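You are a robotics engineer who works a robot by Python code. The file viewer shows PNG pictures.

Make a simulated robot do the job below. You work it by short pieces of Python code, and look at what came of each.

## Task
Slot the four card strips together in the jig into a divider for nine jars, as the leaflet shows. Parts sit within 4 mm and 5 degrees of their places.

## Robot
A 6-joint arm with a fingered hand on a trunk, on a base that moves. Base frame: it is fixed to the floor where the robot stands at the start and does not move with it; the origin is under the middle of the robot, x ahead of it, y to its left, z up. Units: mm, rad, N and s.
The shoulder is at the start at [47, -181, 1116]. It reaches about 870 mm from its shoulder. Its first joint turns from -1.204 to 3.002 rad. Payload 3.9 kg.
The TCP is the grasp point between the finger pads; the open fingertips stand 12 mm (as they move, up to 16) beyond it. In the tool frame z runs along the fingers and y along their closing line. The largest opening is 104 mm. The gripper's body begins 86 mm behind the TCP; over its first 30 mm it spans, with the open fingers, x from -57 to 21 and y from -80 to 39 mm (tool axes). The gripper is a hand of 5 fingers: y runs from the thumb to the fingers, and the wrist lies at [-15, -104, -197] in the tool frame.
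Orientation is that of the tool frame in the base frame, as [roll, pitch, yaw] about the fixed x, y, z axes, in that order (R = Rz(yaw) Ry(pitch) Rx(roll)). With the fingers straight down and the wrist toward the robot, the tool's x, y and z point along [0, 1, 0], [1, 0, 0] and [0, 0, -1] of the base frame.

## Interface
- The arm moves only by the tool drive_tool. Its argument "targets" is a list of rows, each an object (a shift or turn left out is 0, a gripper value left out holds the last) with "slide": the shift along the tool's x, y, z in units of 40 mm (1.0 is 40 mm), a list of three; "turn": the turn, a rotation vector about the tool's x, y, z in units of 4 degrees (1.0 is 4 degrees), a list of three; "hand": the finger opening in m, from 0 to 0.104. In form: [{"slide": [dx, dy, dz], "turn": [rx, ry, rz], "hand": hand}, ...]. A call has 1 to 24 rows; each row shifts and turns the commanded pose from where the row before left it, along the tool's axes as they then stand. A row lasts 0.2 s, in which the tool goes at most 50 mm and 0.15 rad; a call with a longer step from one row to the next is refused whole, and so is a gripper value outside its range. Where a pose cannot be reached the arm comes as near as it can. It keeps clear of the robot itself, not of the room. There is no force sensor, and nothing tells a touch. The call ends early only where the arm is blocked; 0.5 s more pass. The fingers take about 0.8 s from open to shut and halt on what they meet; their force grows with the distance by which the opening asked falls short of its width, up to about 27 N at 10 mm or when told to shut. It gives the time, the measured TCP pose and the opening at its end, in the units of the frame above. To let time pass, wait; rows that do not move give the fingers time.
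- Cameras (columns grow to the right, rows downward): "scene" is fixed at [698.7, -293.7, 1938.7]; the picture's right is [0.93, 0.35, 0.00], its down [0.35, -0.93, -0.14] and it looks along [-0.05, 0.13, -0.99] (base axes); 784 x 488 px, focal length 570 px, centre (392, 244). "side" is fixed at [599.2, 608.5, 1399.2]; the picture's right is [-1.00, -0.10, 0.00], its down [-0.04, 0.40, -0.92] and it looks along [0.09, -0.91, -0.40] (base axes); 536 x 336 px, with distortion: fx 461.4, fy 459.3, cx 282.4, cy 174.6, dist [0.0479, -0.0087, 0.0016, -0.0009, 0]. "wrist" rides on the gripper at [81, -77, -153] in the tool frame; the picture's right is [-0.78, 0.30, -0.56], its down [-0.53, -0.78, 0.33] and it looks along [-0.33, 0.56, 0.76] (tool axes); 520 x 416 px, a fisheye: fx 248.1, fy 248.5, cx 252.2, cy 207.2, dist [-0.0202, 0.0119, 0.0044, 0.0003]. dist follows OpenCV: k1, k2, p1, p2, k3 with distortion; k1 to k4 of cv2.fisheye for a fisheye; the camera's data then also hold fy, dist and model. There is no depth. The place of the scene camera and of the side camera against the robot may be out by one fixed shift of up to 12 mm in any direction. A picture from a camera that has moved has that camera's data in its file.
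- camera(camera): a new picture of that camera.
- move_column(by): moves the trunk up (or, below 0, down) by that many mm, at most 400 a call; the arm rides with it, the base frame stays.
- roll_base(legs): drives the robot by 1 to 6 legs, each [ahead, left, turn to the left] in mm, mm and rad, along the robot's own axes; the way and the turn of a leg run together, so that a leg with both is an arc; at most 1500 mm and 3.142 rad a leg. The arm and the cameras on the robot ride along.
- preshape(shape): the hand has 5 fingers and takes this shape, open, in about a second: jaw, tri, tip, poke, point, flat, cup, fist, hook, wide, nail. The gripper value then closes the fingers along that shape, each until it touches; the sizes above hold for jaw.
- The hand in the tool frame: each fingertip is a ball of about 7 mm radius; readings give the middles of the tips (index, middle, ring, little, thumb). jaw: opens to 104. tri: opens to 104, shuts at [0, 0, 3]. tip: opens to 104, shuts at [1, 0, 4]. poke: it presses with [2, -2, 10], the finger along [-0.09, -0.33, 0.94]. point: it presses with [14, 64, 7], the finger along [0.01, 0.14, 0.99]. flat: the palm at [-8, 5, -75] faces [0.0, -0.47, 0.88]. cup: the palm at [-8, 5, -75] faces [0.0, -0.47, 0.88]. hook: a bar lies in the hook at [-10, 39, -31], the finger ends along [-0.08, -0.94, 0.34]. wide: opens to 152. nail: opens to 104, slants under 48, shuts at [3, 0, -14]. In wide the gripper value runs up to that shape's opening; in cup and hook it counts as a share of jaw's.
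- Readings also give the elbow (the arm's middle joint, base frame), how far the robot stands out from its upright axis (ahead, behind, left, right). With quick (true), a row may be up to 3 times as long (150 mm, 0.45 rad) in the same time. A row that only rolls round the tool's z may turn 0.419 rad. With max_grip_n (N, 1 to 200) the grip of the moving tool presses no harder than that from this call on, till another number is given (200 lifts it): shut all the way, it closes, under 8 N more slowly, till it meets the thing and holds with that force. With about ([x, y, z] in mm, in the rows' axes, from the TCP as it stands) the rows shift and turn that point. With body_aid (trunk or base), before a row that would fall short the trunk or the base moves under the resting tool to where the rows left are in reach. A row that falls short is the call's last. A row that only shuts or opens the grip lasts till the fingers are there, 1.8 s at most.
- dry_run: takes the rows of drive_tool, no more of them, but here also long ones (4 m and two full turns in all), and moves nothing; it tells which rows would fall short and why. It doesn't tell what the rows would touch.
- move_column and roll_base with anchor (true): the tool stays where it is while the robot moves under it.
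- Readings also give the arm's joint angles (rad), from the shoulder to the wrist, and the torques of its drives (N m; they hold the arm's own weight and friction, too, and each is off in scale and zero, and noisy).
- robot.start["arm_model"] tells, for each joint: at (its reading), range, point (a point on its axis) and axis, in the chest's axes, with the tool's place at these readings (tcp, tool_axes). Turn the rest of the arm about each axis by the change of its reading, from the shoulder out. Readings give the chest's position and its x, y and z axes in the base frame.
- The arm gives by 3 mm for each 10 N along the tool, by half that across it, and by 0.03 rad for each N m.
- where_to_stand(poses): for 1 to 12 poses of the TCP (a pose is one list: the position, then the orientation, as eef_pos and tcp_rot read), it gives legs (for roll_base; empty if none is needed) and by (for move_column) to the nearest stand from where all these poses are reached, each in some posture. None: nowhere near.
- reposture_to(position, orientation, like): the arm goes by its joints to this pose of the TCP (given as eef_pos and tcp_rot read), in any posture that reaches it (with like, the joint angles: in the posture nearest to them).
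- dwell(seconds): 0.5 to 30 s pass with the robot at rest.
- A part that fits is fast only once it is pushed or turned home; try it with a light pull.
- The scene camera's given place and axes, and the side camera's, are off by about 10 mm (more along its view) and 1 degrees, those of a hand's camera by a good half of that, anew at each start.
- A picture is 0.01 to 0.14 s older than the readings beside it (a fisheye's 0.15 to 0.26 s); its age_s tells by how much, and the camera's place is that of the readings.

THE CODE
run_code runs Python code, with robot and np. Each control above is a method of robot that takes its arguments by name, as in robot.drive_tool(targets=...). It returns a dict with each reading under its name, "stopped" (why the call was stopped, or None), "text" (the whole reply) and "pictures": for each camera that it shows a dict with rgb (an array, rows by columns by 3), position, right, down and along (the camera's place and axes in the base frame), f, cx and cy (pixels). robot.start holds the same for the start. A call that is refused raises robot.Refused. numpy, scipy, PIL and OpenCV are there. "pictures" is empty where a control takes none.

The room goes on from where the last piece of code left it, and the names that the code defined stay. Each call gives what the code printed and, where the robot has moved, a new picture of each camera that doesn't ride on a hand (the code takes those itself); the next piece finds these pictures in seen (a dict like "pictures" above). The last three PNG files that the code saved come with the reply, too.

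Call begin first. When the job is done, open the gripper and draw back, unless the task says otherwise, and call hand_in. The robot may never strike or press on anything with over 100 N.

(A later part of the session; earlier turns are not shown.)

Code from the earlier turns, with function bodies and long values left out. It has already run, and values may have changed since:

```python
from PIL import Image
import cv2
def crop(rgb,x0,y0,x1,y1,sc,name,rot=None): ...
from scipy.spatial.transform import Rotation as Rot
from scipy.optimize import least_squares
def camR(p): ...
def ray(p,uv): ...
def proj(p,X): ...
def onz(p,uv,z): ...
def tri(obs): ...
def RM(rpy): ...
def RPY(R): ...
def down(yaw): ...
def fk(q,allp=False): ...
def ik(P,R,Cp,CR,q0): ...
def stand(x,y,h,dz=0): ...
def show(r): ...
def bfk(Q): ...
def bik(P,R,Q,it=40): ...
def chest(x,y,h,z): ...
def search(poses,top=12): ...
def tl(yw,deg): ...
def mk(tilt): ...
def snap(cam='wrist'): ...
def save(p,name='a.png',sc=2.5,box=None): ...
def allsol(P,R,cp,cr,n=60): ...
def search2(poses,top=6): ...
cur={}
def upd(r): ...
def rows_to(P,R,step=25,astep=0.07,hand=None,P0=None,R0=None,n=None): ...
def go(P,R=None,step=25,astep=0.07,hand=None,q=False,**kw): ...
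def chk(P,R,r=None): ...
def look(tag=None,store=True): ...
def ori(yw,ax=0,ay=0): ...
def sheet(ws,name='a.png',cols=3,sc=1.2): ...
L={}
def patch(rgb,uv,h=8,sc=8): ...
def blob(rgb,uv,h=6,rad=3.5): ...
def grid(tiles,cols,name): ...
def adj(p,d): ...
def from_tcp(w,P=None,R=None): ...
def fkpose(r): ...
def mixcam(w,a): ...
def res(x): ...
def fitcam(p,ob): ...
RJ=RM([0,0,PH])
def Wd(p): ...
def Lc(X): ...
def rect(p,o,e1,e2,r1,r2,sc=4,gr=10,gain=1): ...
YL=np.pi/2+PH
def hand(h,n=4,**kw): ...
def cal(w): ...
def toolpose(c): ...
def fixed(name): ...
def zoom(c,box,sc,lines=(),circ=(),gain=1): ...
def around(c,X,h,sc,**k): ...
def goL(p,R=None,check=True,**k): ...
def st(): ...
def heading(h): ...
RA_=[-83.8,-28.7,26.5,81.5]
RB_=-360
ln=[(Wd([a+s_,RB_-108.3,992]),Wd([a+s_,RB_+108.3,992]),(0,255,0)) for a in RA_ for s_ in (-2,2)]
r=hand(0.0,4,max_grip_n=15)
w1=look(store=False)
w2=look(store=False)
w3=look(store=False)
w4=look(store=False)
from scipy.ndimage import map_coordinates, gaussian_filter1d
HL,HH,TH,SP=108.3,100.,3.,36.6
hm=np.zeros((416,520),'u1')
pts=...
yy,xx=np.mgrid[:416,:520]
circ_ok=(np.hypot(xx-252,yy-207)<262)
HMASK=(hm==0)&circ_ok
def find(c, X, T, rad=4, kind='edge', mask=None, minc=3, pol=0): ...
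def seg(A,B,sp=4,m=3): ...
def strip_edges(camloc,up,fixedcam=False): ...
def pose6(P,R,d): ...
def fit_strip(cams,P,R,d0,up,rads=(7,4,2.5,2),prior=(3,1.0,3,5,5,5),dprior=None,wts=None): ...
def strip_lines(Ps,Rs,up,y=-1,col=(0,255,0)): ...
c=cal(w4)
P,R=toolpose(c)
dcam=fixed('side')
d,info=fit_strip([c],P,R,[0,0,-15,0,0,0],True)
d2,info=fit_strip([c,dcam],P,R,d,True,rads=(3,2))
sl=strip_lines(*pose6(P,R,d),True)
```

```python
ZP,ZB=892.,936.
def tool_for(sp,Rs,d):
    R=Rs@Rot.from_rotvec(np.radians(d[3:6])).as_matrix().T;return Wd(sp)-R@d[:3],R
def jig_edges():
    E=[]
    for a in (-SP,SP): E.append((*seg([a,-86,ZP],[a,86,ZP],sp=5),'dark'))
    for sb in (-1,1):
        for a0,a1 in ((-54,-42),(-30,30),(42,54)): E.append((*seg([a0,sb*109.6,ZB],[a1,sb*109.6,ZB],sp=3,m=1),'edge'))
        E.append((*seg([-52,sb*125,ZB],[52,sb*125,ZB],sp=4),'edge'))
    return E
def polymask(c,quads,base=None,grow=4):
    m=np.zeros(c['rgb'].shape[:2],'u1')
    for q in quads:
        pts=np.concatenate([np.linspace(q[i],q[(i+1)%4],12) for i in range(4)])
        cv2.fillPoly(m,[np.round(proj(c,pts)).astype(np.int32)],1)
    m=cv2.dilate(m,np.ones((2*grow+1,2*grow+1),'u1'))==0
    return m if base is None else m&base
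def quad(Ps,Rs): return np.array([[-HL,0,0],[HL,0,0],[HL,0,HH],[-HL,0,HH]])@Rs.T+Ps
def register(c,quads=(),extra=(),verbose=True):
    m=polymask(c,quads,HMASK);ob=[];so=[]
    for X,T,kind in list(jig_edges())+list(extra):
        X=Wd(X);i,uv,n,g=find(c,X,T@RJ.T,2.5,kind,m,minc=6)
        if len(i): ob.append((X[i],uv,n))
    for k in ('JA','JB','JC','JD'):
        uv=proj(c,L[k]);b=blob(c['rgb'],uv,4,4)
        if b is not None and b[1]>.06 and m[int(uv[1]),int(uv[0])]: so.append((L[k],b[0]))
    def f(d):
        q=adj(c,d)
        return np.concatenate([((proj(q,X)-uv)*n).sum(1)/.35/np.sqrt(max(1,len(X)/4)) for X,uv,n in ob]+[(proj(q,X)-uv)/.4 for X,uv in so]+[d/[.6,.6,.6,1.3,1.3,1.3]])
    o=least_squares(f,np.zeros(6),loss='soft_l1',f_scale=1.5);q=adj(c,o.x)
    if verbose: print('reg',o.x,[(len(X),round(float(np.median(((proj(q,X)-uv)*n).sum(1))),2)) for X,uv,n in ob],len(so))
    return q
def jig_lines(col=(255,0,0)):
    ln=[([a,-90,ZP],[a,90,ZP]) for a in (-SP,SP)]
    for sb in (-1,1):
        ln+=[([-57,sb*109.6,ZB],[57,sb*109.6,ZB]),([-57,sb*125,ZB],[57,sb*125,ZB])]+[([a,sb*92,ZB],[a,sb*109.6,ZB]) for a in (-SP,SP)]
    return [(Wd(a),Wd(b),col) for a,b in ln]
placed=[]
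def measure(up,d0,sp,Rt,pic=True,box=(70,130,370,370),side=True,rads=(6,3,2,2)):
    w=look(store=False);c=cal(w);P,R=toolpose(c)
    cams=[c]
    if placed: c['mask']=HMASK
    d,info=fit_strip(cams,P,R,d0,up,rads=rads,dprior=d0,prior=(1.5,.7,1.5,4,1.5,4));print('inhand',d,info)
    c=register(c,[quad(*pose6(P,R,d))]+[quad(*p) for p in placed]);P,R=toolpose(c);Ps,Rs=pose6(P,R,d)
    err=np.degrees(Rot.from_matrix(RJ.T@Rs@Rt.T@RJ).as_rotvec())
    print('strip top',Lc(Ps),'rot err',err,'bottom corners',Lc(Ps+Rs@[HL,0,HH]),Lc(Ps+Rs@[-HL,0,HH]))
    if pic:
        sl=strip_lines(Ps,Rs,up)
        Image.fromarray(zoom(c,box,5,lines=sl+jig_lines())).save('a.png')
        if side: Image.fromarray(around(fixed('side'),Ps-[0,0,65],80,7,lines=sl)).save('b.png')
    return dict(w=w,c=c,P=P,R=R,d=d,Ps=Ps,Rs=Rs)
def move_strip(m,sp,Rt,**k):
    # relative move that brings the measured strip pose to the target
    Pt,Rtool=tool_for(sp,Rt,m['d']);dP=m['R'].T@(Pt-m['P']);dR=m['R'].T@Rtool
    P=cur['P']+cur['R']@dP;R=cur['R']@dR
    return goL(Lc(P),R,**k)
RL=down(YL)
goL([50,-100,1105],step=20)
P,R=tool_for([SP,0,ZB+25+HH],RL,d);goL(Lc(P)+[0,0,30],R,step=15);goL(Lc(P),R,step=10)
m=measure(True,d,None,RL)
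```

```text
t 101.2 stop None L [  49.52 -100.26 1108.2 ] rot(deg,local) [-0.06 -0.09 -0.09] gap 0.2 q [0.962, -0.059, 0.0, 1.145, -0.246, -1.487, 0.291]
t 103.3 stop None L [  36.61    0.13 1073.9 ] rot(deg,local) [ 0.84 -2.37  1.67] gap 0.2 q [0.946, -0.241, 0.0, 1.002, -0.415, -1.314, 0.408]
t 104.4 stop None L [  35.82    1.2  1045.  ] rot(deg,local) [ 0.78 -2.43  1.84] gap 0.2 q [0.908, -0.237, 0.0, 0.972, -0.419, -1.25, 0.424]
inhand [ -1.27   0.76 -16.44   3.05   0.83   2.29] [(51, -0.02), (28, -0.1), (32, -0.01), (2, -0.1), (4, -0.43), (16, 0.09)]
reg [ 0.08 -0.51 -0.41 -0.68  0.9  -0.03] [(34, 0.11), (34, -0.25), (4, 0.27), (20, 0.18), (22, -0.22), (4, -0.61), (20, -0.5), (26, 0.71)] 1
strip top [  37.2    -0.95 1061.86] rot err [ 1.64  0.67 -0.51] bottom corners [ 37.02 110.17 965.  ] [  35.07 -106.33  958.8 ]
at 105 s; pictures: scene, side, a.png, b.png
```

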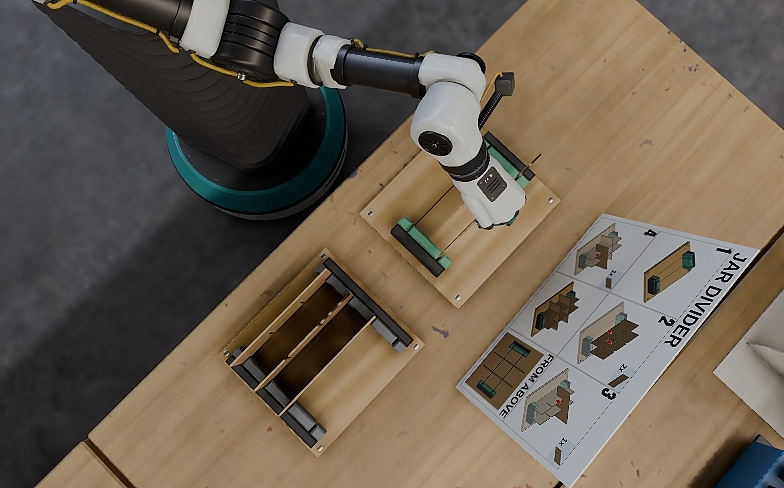

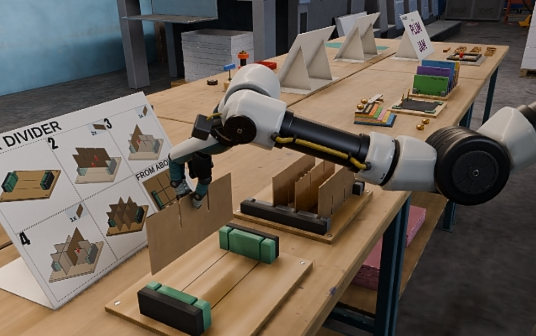

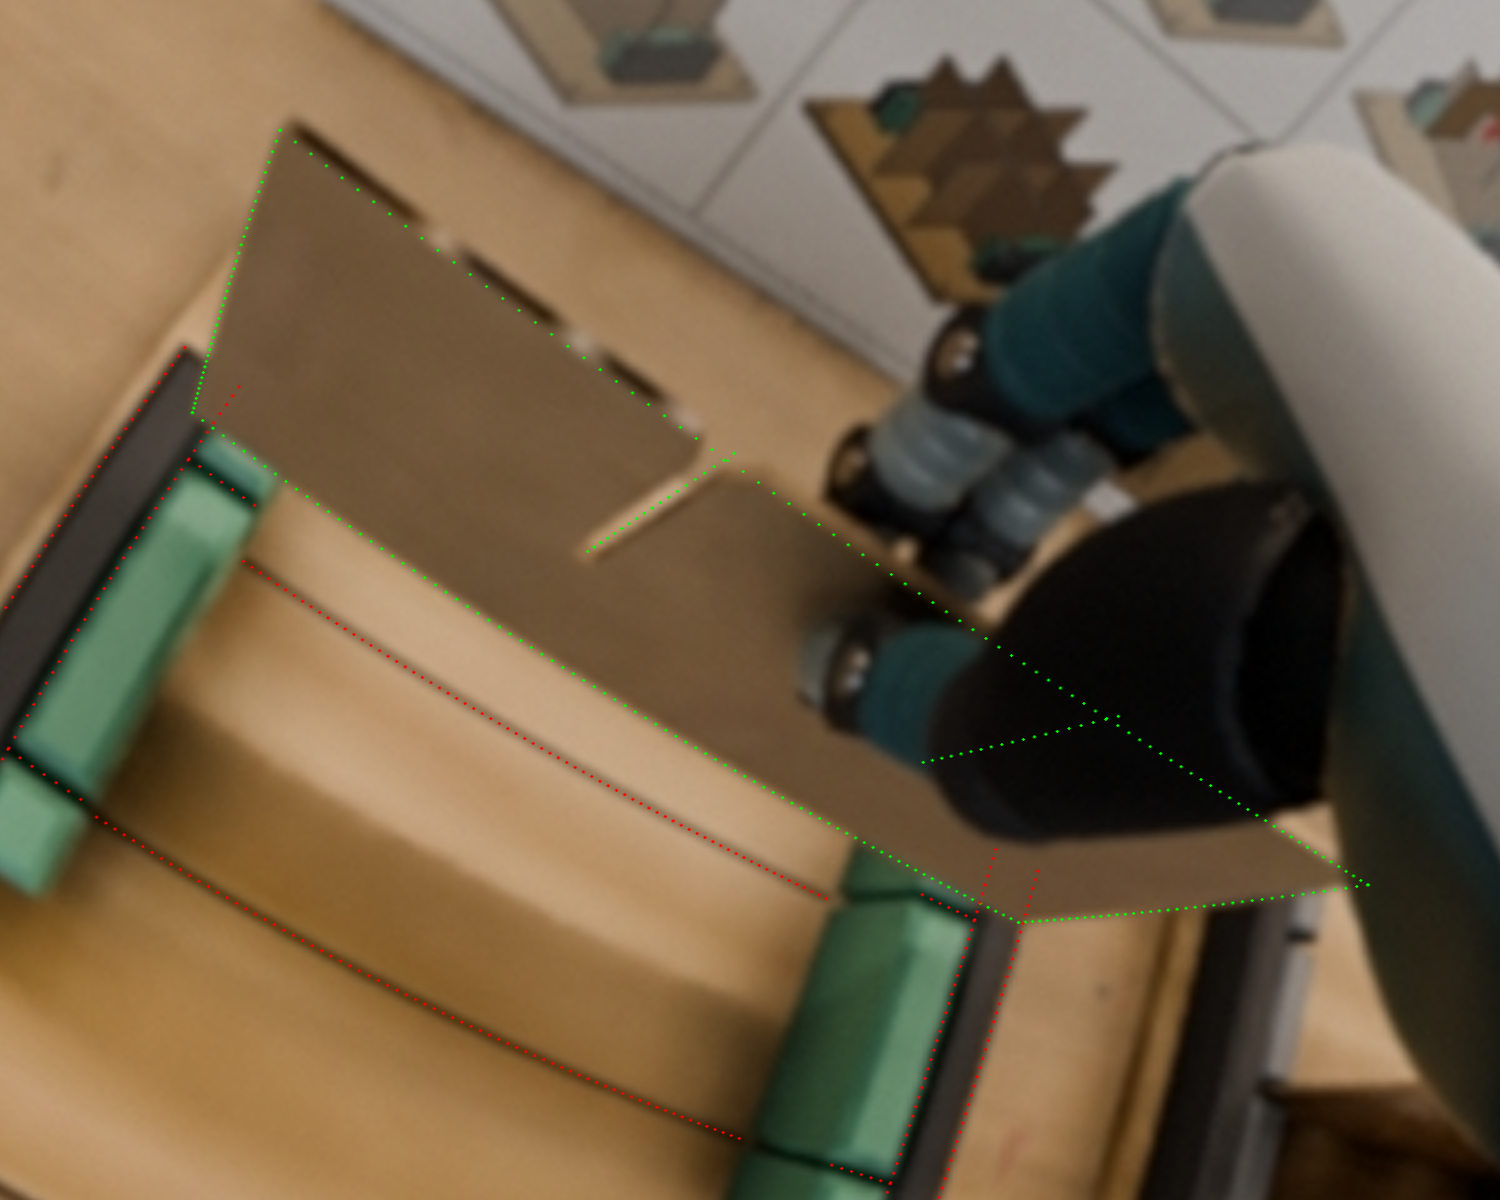

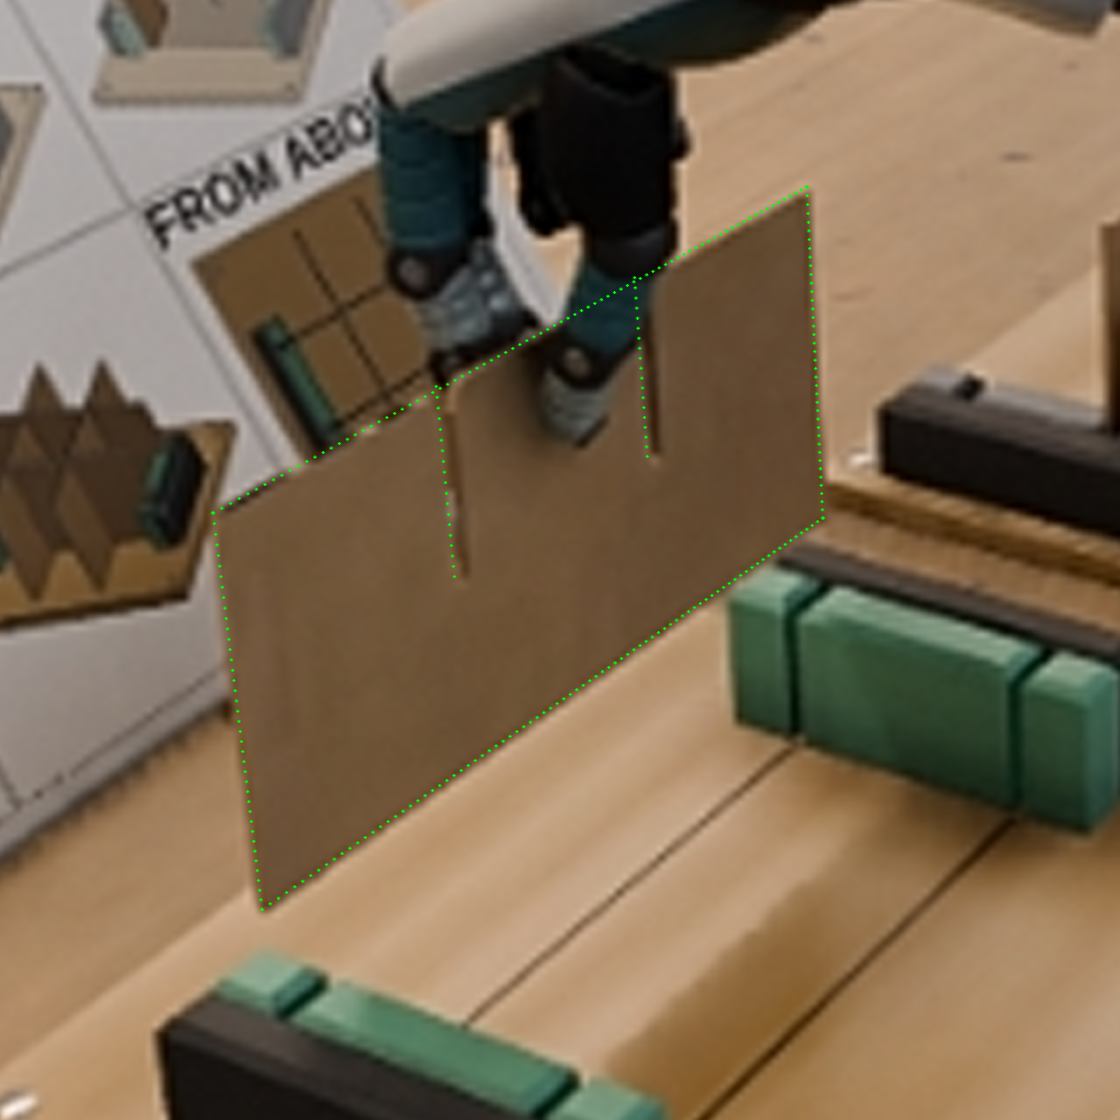

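```python
def measure(up,d0,pic=True,box=(70,130,370,370),side=True,rads=(5,3,2,2),Rt=None,smask=None,wmask=None,extra=()):
    w=look(store=False);c=cal(w);P,R=toolpose(c);Rt=RL if Rt is None else Rt
    if wmask is not None: c['mask']=polymask(c,wmask,HMASK,3)
    d,info=fit_strip([c],P,R,d0,up,rads=rads,dprior=d0,prior=(1.5,.7,1.5,4,1.5,4));print('inhand wrist',d,info)
    c=register(c,[quad(*pose6(P,R,d))]+[quad(*p) for p in placed],extra);P,R=toolpose(c);dc=fixed('side')
    if smask is not None: dc['mask']=polymask(dc,smask,None,2)
    if side:
        Ps,Rs=pose6(P,R,d);print(' wrist only: bottom corners',Lc(Ps+Rs@[HL,0,HH]),Lc(Ps+Rs@[-HL,0,HH]))
        d,info=fit_strip([c,dc],P,R,d,up,rads=(2.5,2),dprior=d,prior=(1.5,.7,1.5,4,1.5,4),wts=[1,.6]);print('inhand both',d,info)
    Ps,Rs=pose6(P,R,d)
    err=np.degrees(Rot.from_matrix(RJ.T@Rs@Rt.T@RJ).as_rotvec())
    print('strip top',Lc(Ps),'rot err',err,'bottom corners',Lc(Ps+Rs@[HL,0,HH]),Lc(Ps+Rs@[-HL,0,HH]))
    if pic:
        sl=strip_lines(Ps,Rs,up)
        Image.fromarray(zoom(c,box,4.5,lines=sl+jig_lines())).save('a.png')
        Image.fromarray(around(dc,Ps-[0,0,65],80,6,lines=sl)).save('b.png')
    return dict(w=w,c=c,P=P,R=R,d=d,Ps=Ps,Rs=Rs,dc=dc)
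move_strip(m,[SP,0,ZB+6+HH],RL,step=6,astep=.01)
m=measure(True,m['d'])
```

```text
t 106.1 stop None L [  35.09    0.88 1025.6 ] rot(deg,local) [-1.08 -3.32  2.35] gap 0.2 q [0.881, -0.244, 0.0, 0.941, -0.463, -1.192, 0.429]
inhand wrist [ -1.36   0.65 -16.59   3.     0.89   2.22] [(52, -0.02), (27, -0.05), (33, 0.0), (2, -0.08), (3, -0.53), (16, 0.06)]
reg [ 0.1  -1.21  0.4  -0.1   1.71  0.28] [(34, 0.11), (34, -0.21), (4, 0.21), (20, 0.17), (22, -0.19), (4, -0.42), (20, -0.44), (26, 0.72)] 1
 wrist only: bottom corners [ 36.79 107.78 941.77] [  37.04 -108.82  942.67]
inhand both [ -1.62   0.62 -16.13   3.     1.12   2.2 ] [(53, -0.15), (29, -0.07), (32, -0.14), (2, -0.53), (3, -0.81), (14, -0.13), (51, 0.57), (32, 0.35), (33, 0.47), (47, 0.31)]
strip top [  36.34   -0.37 1041.76] rot err [-0.02 -0.33  0.09] bottom corners [ 36.74 107.9  941.73] [  37.08 -108.7   941.79]
at 107 s; pictures: scene, side, a.png, b.png
```

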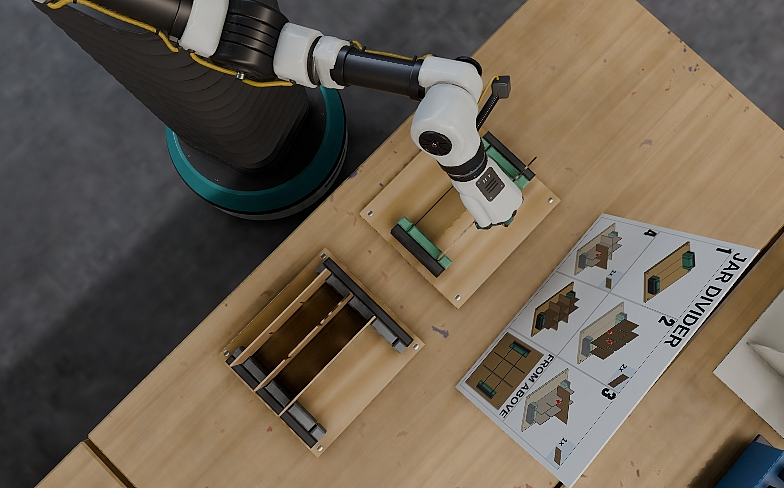

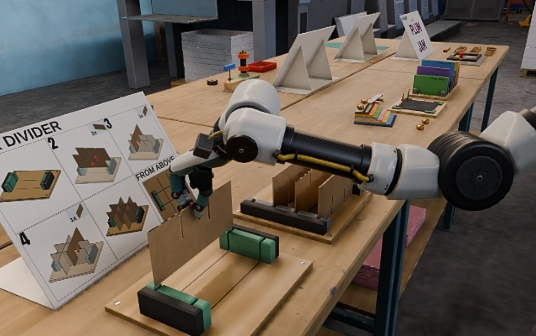

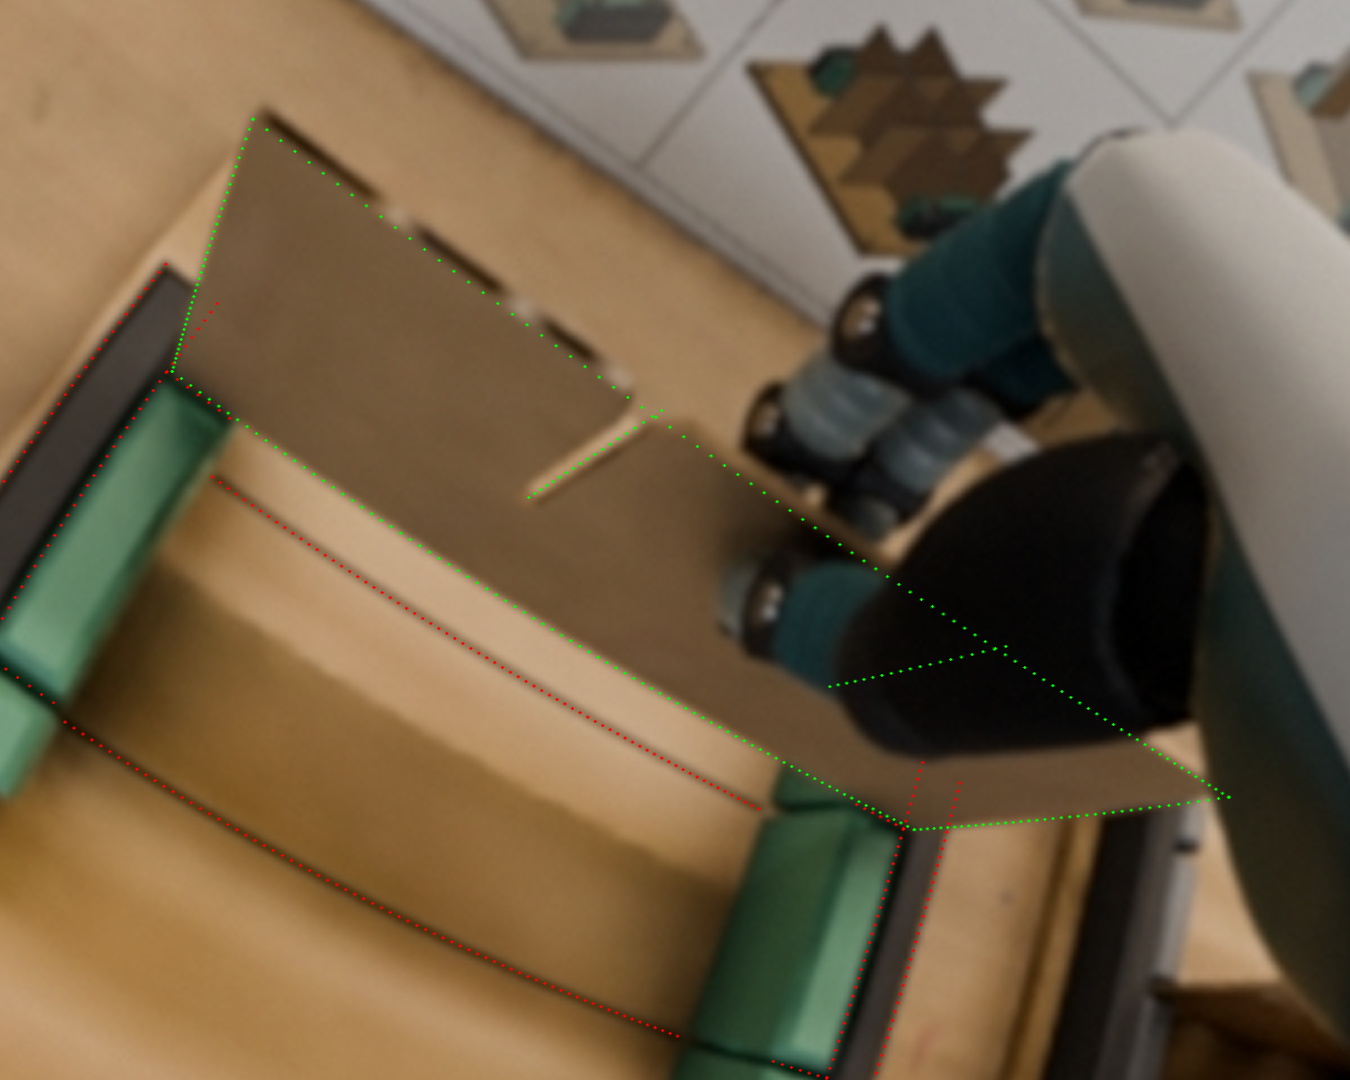

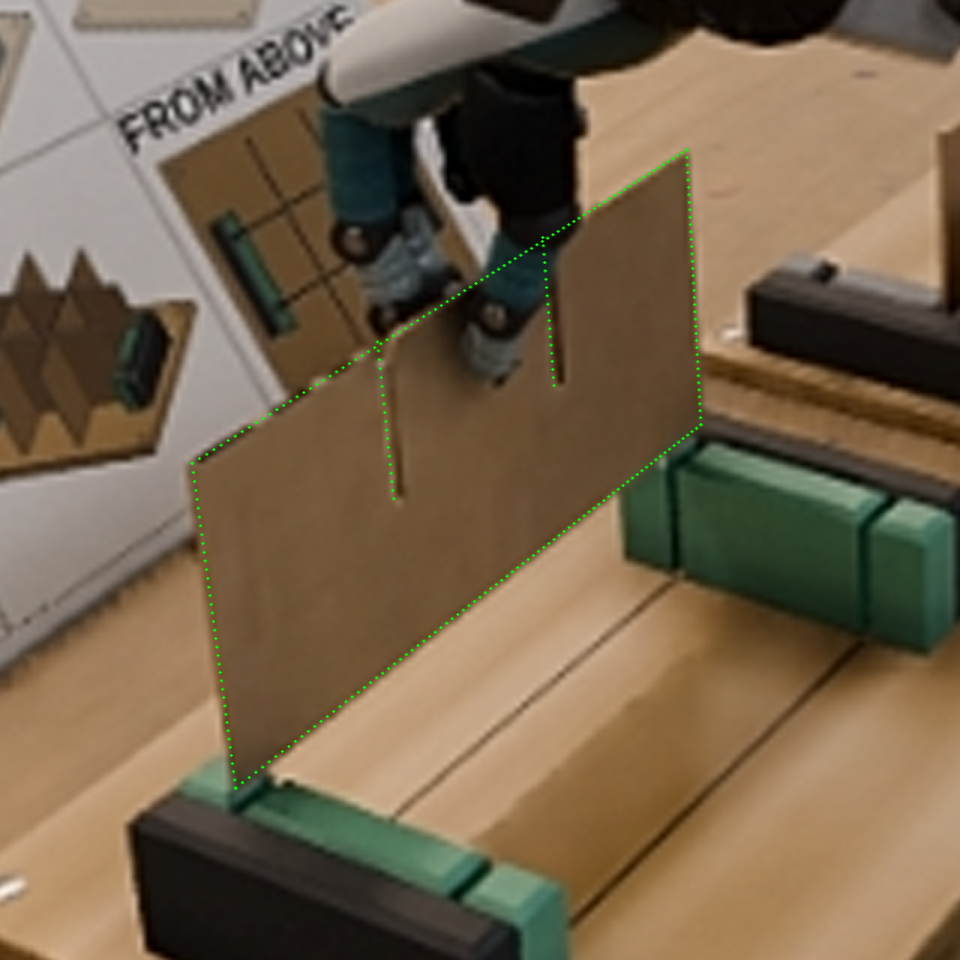

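```python
move_strip(m,[SP,0,ZB-10+HH],RL,step=2,astep=.01)
m=measure(True,m['d'],side=False)
```

```text
t 108.7 stop None L [  37.03    1.18 1007.4 ] rot(deg,local) [-1.21 -3.09  2.06] gap 0.2 q [0.876, -0.239, 0.0, 0.894, -0.469, -1.15, 0.456]
inhand wrist [ -1.45   0.58 -16.76   3.02   1.02   1.98] [(54, -0.01), (25, -0.06), (33, 0.02), (2, -0.09), (3, -0.48), (15, 0.09)]
reg [ 0.41 -0.77 -0.43 -0.49  1.01 -0.5 ] [(34, 0.16), (34, -0.17), (4, 0.2), (20, 0.19), (23, -0.15), (4, -0.46), (20, -0.45), (26, 0.79)] 0
strip top [  37.24    0.21 1025.49] rot err [-0.17 -0.05  0.04] bottom corners [ 37.25 108.21 925.16] [  37.4  -108.39  925.82]
at 109 s; pictures: scene, side, a.png, b.png
```

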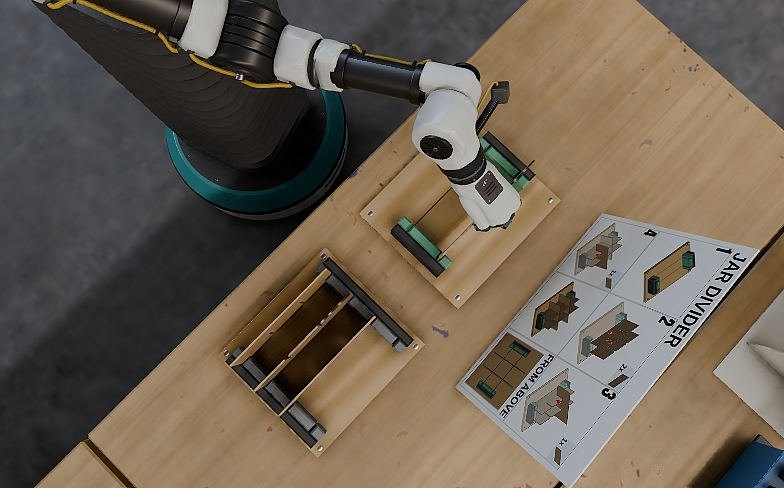

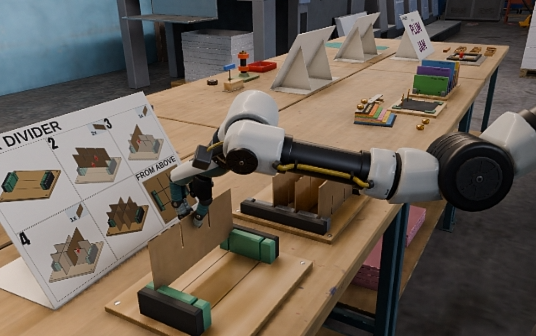

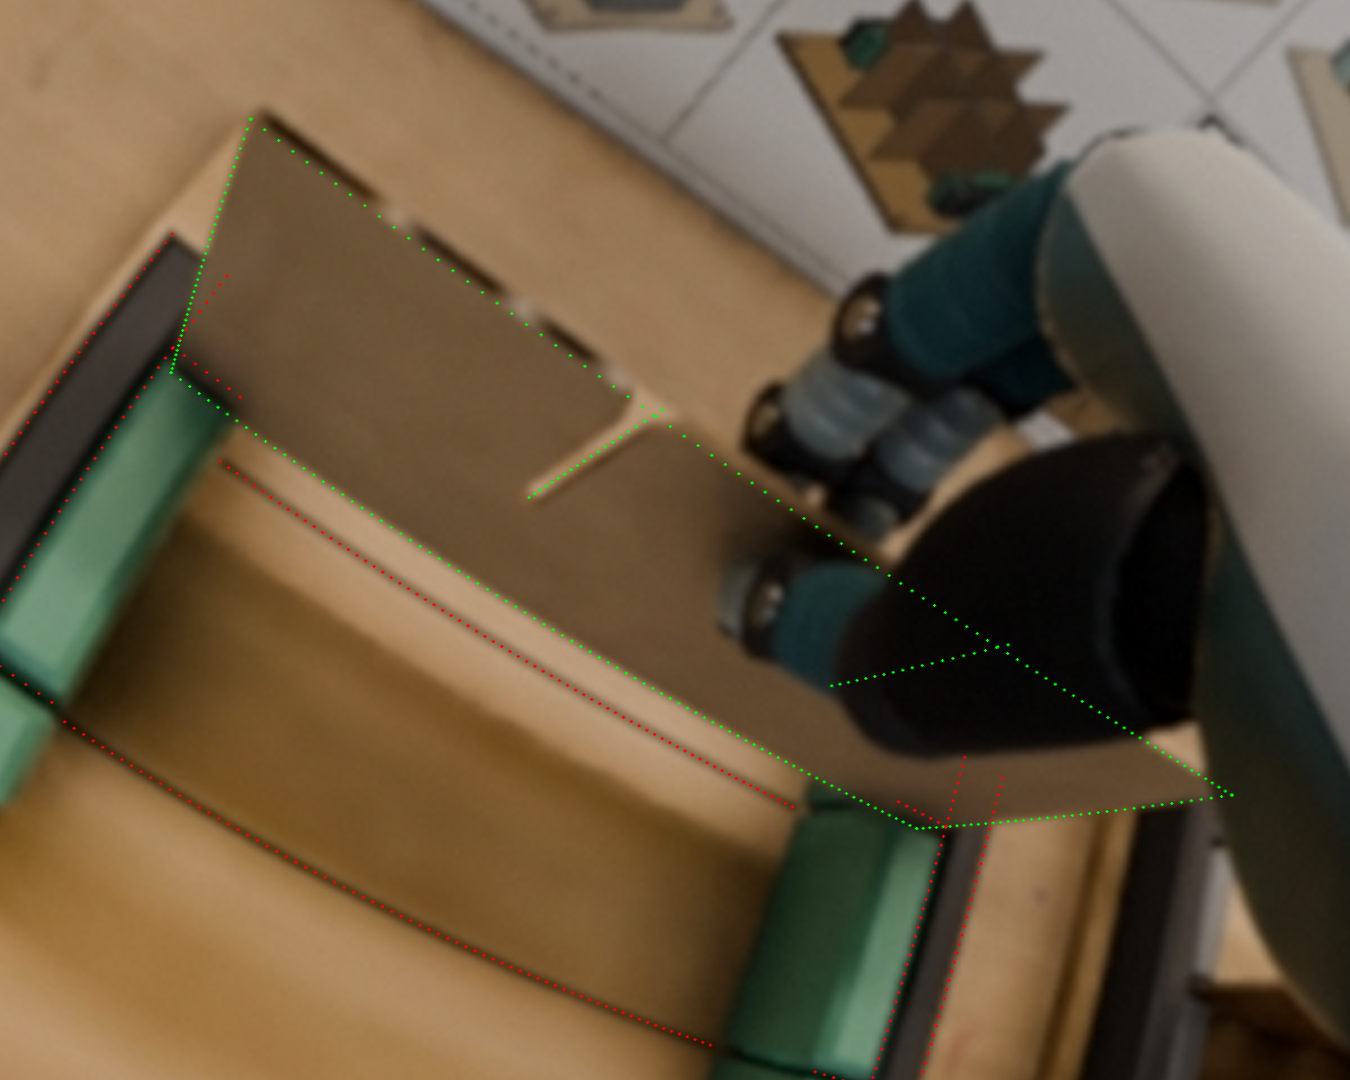

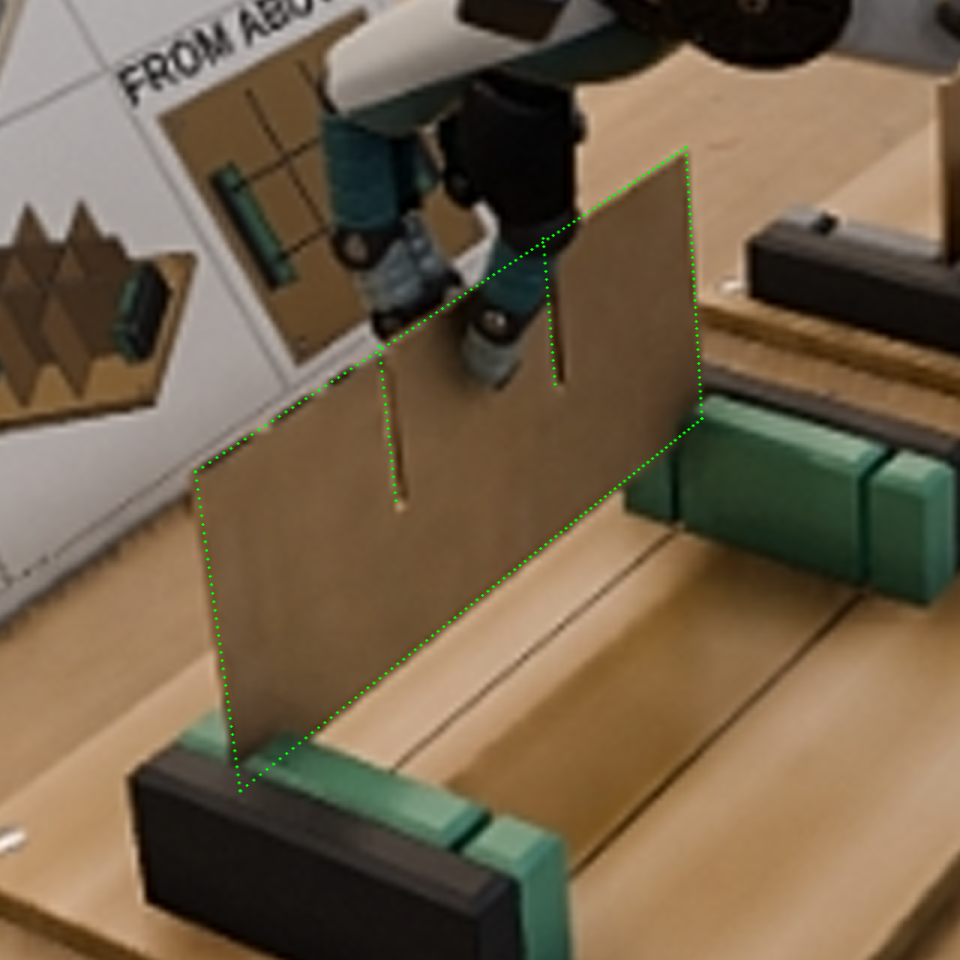

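```python
move_strip(m,[SP+.2,0,ZP+8+HH],RL,step=3,astep=.01)
m=measure(True,m['d'],side=False,pic=False)
move_strip(m,[SP+.2,0,ZP-1+HH],RL,step=2,astep=.01);print(cur['r']['elbow'],cur['r']['joint torques'])
m=measure(True,m['d'],side=False)
```

```text
t 111.5 stop None L [ 35.68   1.03 983.8 ] rot(deg,local) [-1.21 -3.09  2.06] gap 0.2 q [0.853, -0.234, 0.0, 0.852, -0.48, -1.091, 0.48]
inhand wrist [ -0.6    2.05 -14.26   4.29   0.5    2.31] [(47, -0.0), (20, -0.11), (24, -0.01), (2, -0.01), (3, -0.36), (16, 0.08)]
reg [ 0.28 -0.7   0.61 -0.04  1.12 -0.06] [(34, 0.07), (4, 0.17), (19, 0.15), (22, -0.23), (4, -0.41), (19, -0.36), (26, 0.82)] 0
strip top [ 37.9    0.41 998.31] rot err [-0.72  1.24 -0.29] bottom corners [ 36.28 107.45 896.98] [  35.19 -109.13  899.7 ]
t 113.0 stop None L [ 35.88   0.57 976.8 ] rot(deg,local) [-0.1  -3.82  2.09] gap 0.2 q [0.831, -0.232, 0.0, 0.869, -0.475, -1.063, 0.485]
[378.6, 2.2, 1140.5] [19.05, -2.72, -0.12, 8.74, -0.8, 0.95, -0.01]
inhand wrist [ -0.8    1.15 -15.99   3.19   0.18   2.08] [(42, -0.12), (19, 0.05), (24, 0.02), (1, 0.29), (3, -0.3), (16, 0.09)]
reg [ 0.08 -1.   -0.2  -0.65  0.91 -0.13] [(34, 0.05), (4, 0.16), (20, 0.21), (22, -0.24), (4, -0.49), (20, -0.34), (26, 0.76)] 1
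strip top [ 36.32  -0.54 993.1 ] rot err [ 0.07 -0.63 -0.05] bottom corners [ 37.51 107.88 893.25] [  37.34 -108.72  892.97]
at 114 s; pictures: scene, side, a.png, b.png
```

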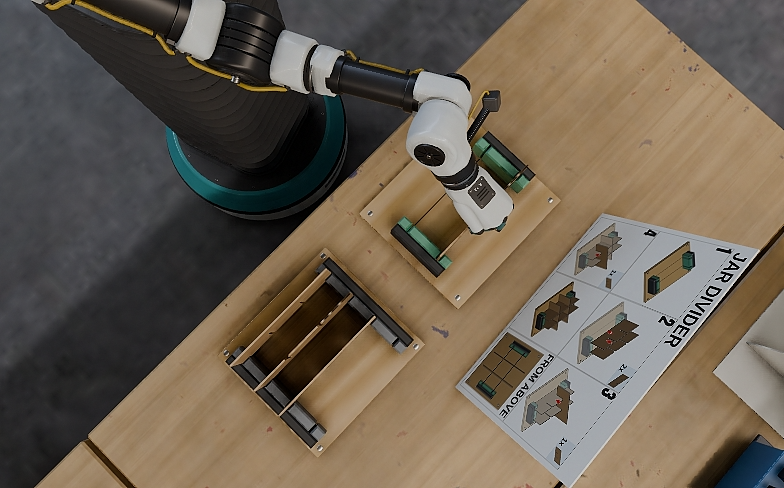

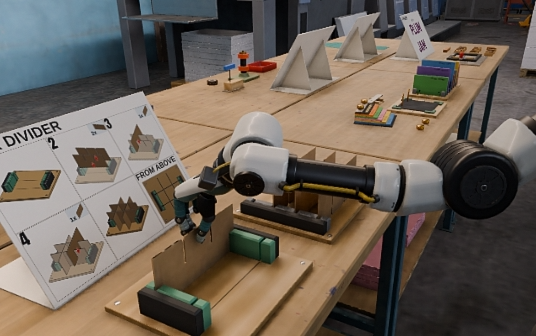

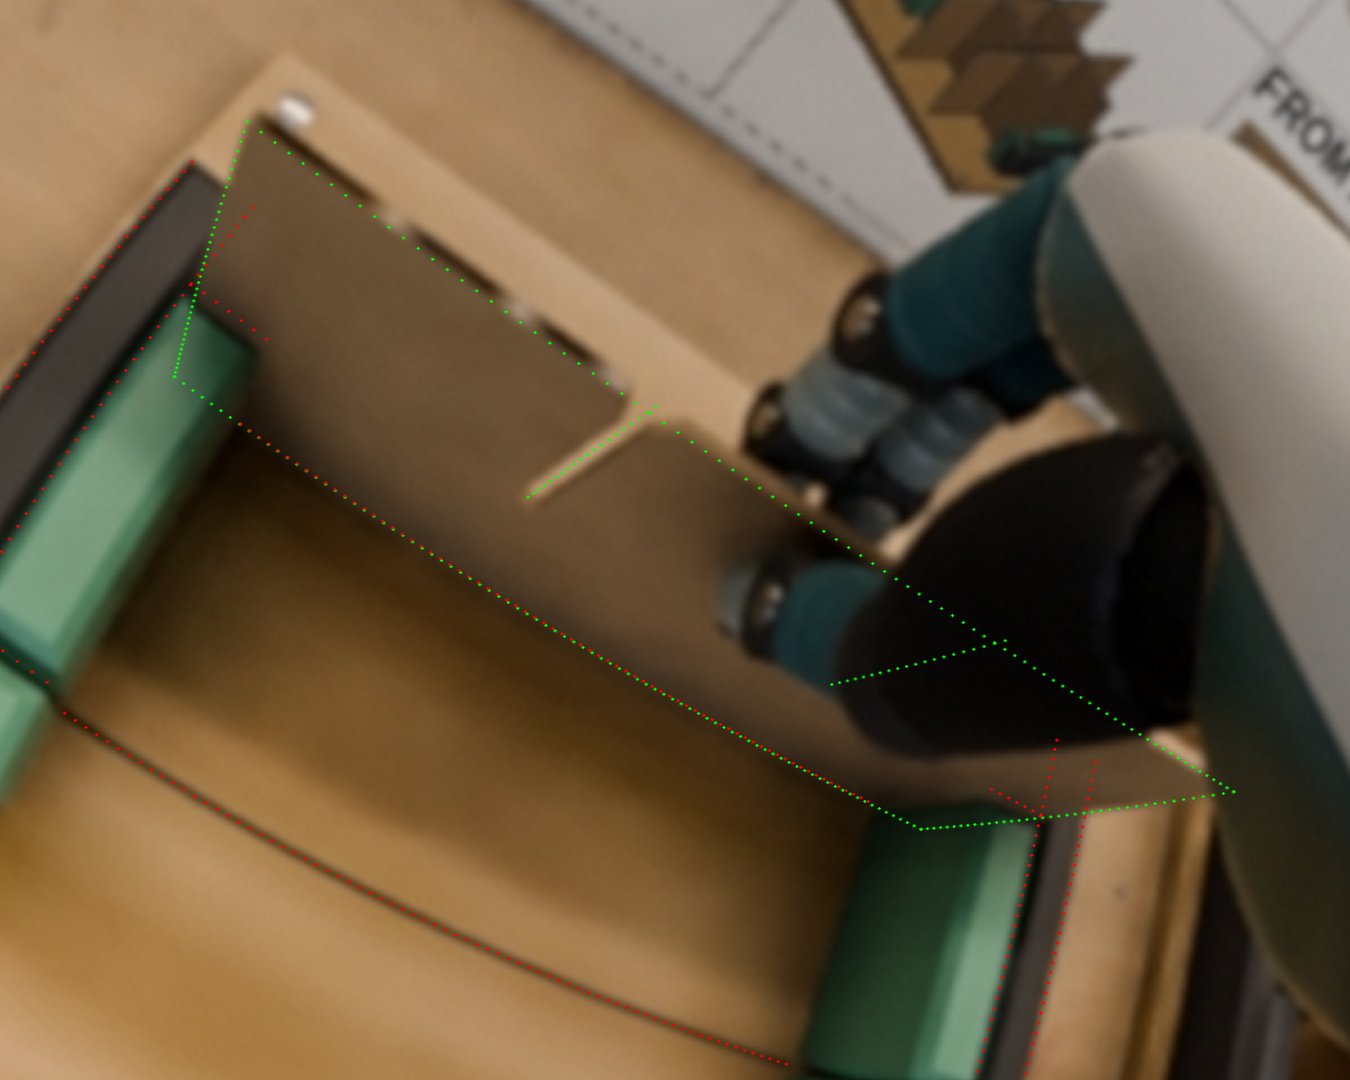

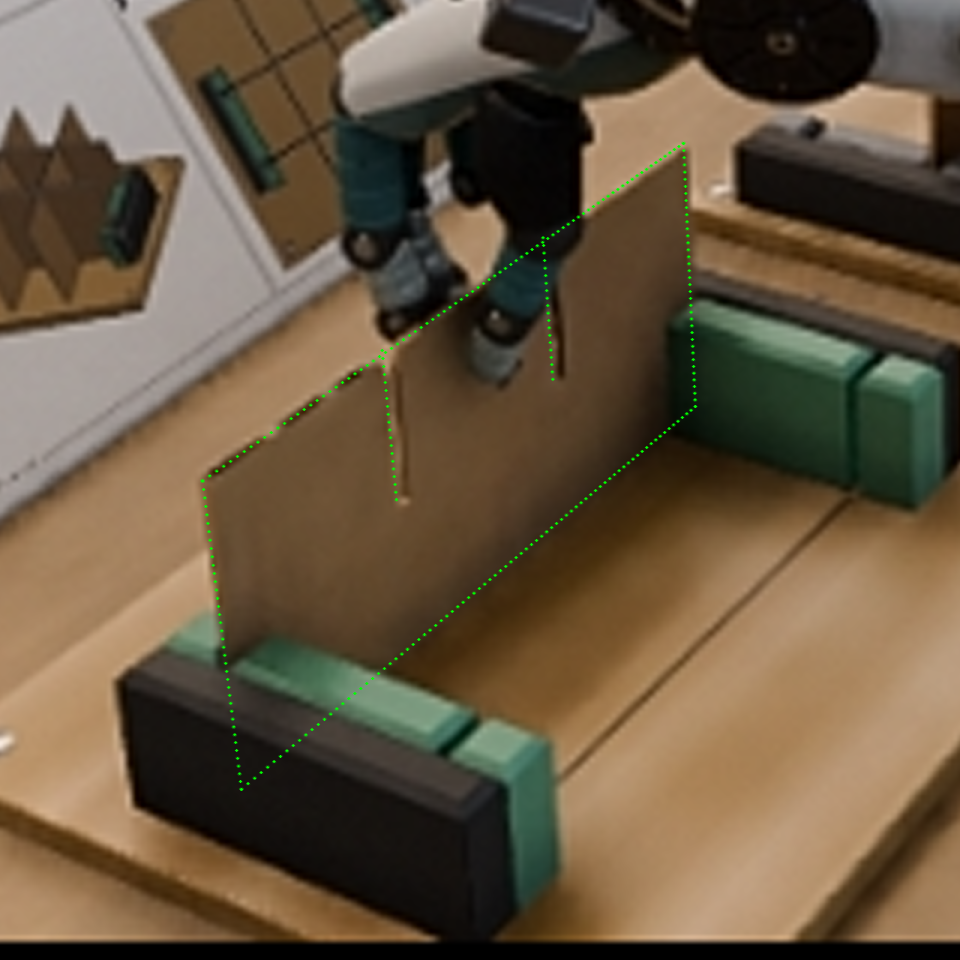

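```python
goL(Lc(cur['P'])+[0,0,-1.5],step=1)
r=hand(0.010,3);r=hand(0.024,3);print(r['finger_gap'],r['fingertips'])
goL(Lc(cur['P'])+[0,0,35],step=8)
goL([20,-40,1050],RL,step=15)
def fit_placed(cams,sp,Rt,up,occl=None,rads=(3,2,2)):
    d,info=fit_strip(cams,Wd(sp),Rt,np.zeros(6),up,rads=rads,prior=(2,1,2,1,1,1));Ps,Rs=pose6(Wd(sp),Rt,d)
    print('placed',Lc(Ps),d[3:],info);return Ps,Rs
w=look();c=register(cal(w),[quad(Wd([SP,0,ZP+HH]),RL)]);dc=fixed('side');scn=fixed('scene')
p1=fit_placed([c,dc],[SP,0,ZP+HH],RL,True)
sl=strip_lines(Wd([SP,0,ZP+HH]),RL,True)
Image.fromarray(zoom(c,(40,100,360,380),4,lines=sl+jig_lines())).save('a.png')
Image.fromarray(around(dc,Wd([SP,0,930]),80,6,lines=sl)).save('b.png')
```

```text
t 114.1 stop None L [ 33.98  -0.58 975.  ] rot(deg,local) [-0.1  -3.82  2.09] gap 0.2 q [0.833, -0.232, 0.0, 0.864, -0.476, -1.059, 0.489]
21.5 [[9.2, 18.8, 3.7], [-8.3, 18.6, 3.9], [-24.8, -6.7, -55.1], [-37.6, -8.0, -62.6], [-0.6, -19.9, 2.4]]
t 118.5 stop None L [  35.55    0.32 1010.2 ] rot(deg,local) [ 0.01 -3.82  2.09] gap 21.5 q [0.855, -0.241, 0.0, 0.935, -0.461, -1.148, 0.45]
t 119.8 stop None L [  19.48  -38.95 1049.5 ] rot(deg,local) [-0.17 -0.26  0.31] gap 21.5 q [0.841, -0.199, 0.0, 1.145, -0.391, -1.382, 0.365]
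reg [ 0.42 -0.36 -1.29 -0.83  0.57 -0.17] [(34, -0.08), (4, 0.41), (16, 0.44), (19, -0.38), (4, -0.68), (20, -0.67), (26, 0.83)] 3
placed [ 37.46  -1.78 990.58] [-0.38  1.32 -0.43] [(47, -0.12), (9, 0.01), (30, -0.39), (2, -0.41), (15, -0.46), (13, -0.06), (21, -0.49), (27, 0.94), (24, 0.08), (53, 0.21)]
at 120 s; pictures: scene, side, a.png, b.png
```

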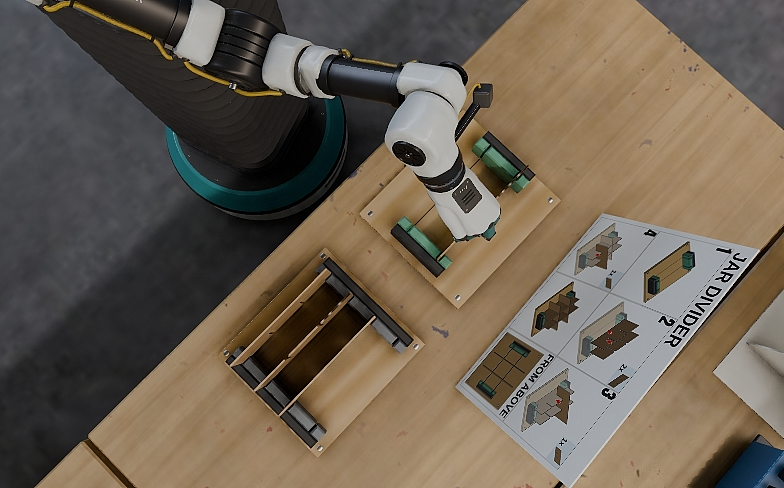

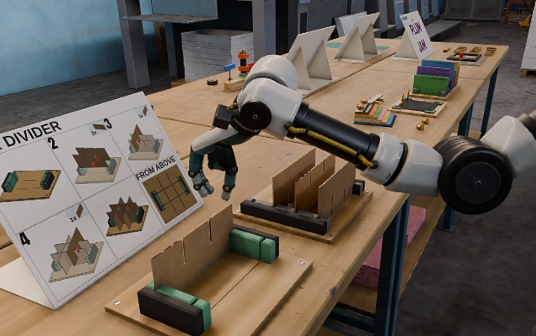

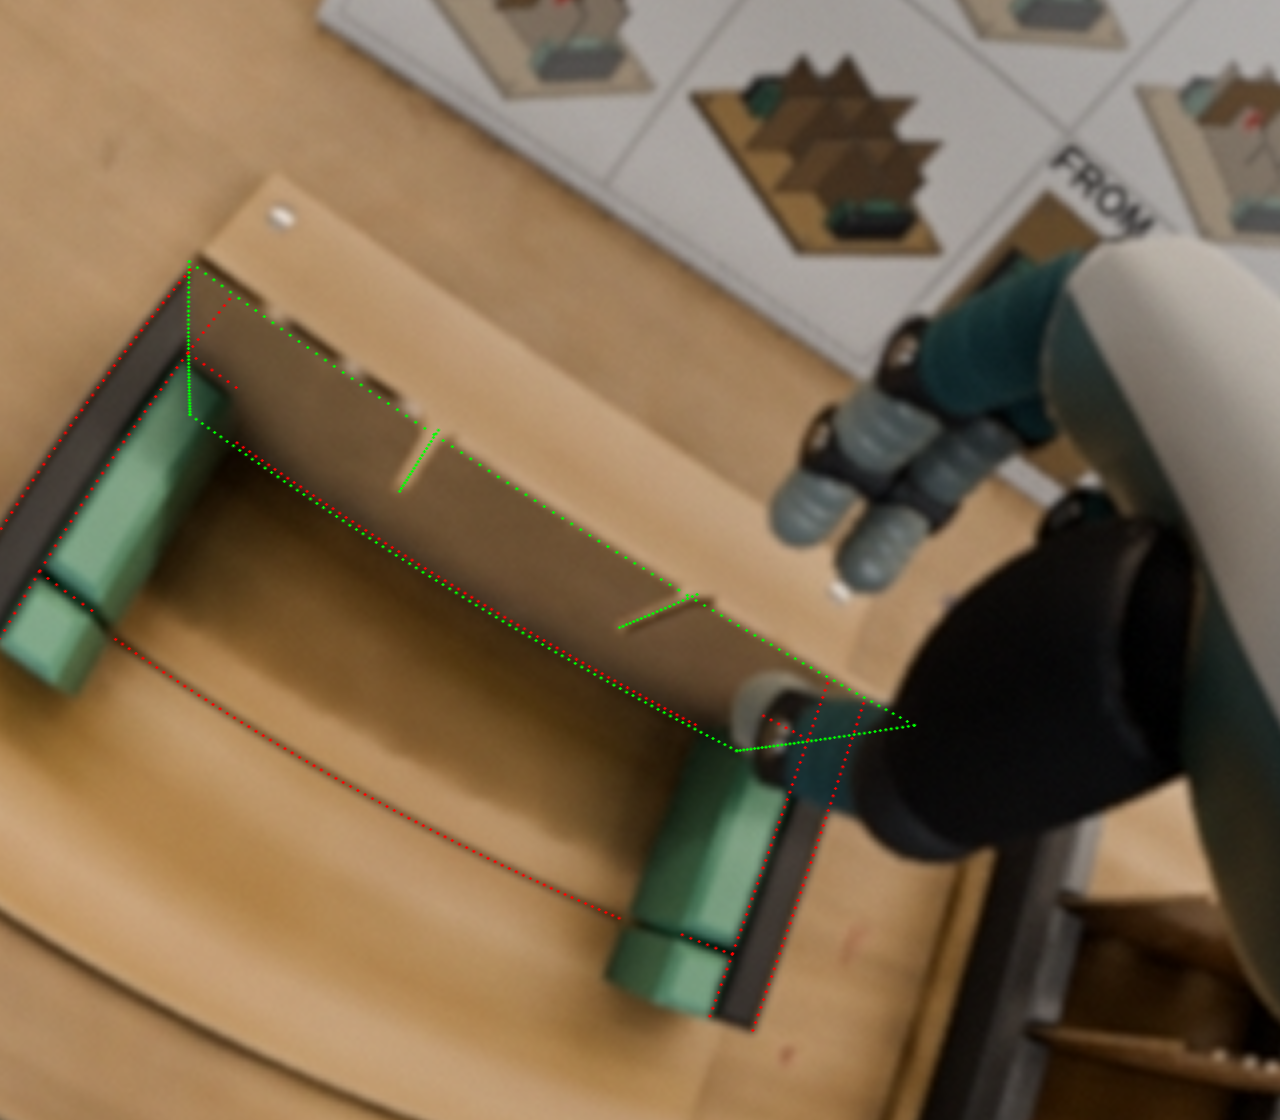

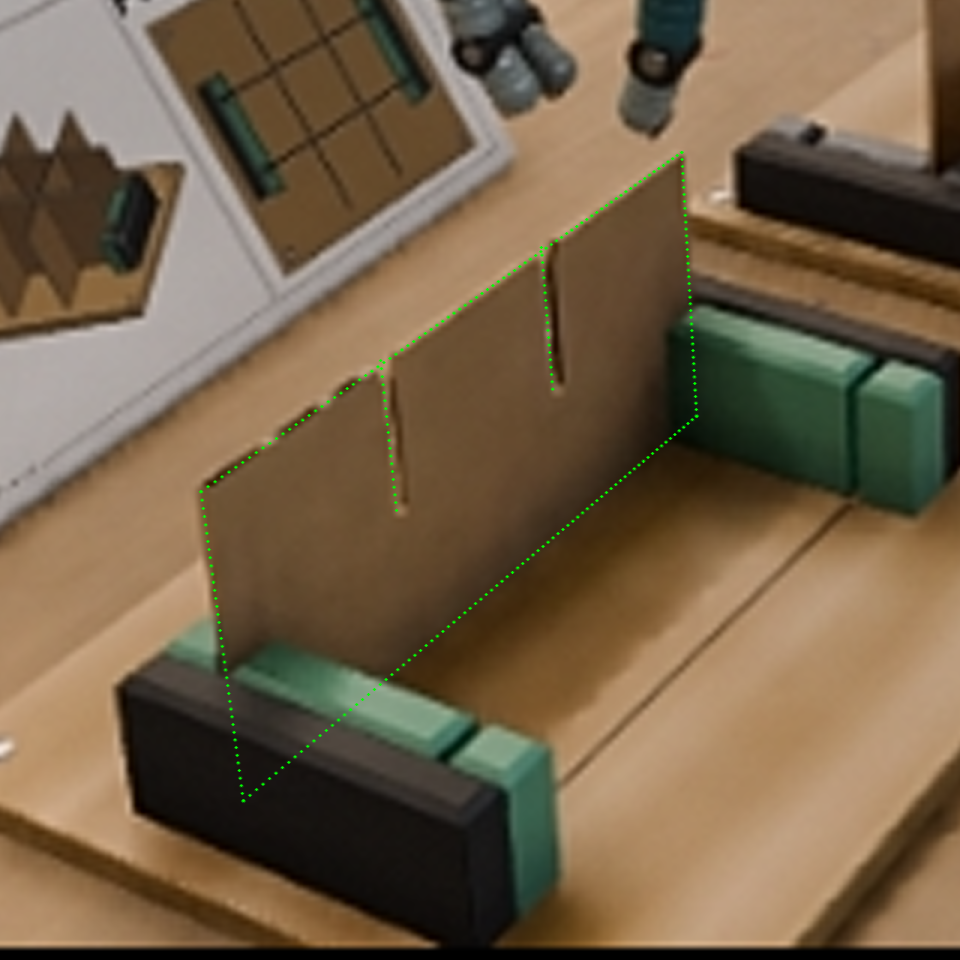

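```python
placed=[(Wd([SP,0,ZP+HH]),RL)]
goL([-28.7,-360,1045],RL,step=25)
goL([-28.7,-360,1010],RL,step=12)
w=look(store=False);c=cal(w);P,R=toolpose(c);print(Lc(P))
def rack_lines(ks): return [(Wd([RA_[k]+s_,RB_-HL,992]),Wd([RA_[k]+s_,RB_+HL,992]),(0,255,0)) for k in ks for s_ in (-1.5,1.5)]
Image.fromarray(zoom(c,(60,100,420,416),3.5,lines=rack_lines([0,1,2]))).save('a.png')
```

```text
t 123.9 stop None L [ -30.05 -362.11 1042.9 ] rot(deg,local) [-0.06  0.15 -0.26] gap 21.5 q [0.407, 0.651, 0.0, 1.705, 0.449, -1.48, 0.354]
t 125.7 stop None L [ -27.04 -356.99 1012.2 ] rot(deg,local) [ 0.17 -0.49  0.31] gap 21.5 q [0.365, 0.616, 0.0, 1.667, 0.414, -1.393, 0.335]
[ -27.06 -357.83 1012.61]
at 126 s; pictures: scene, side, a.png
```

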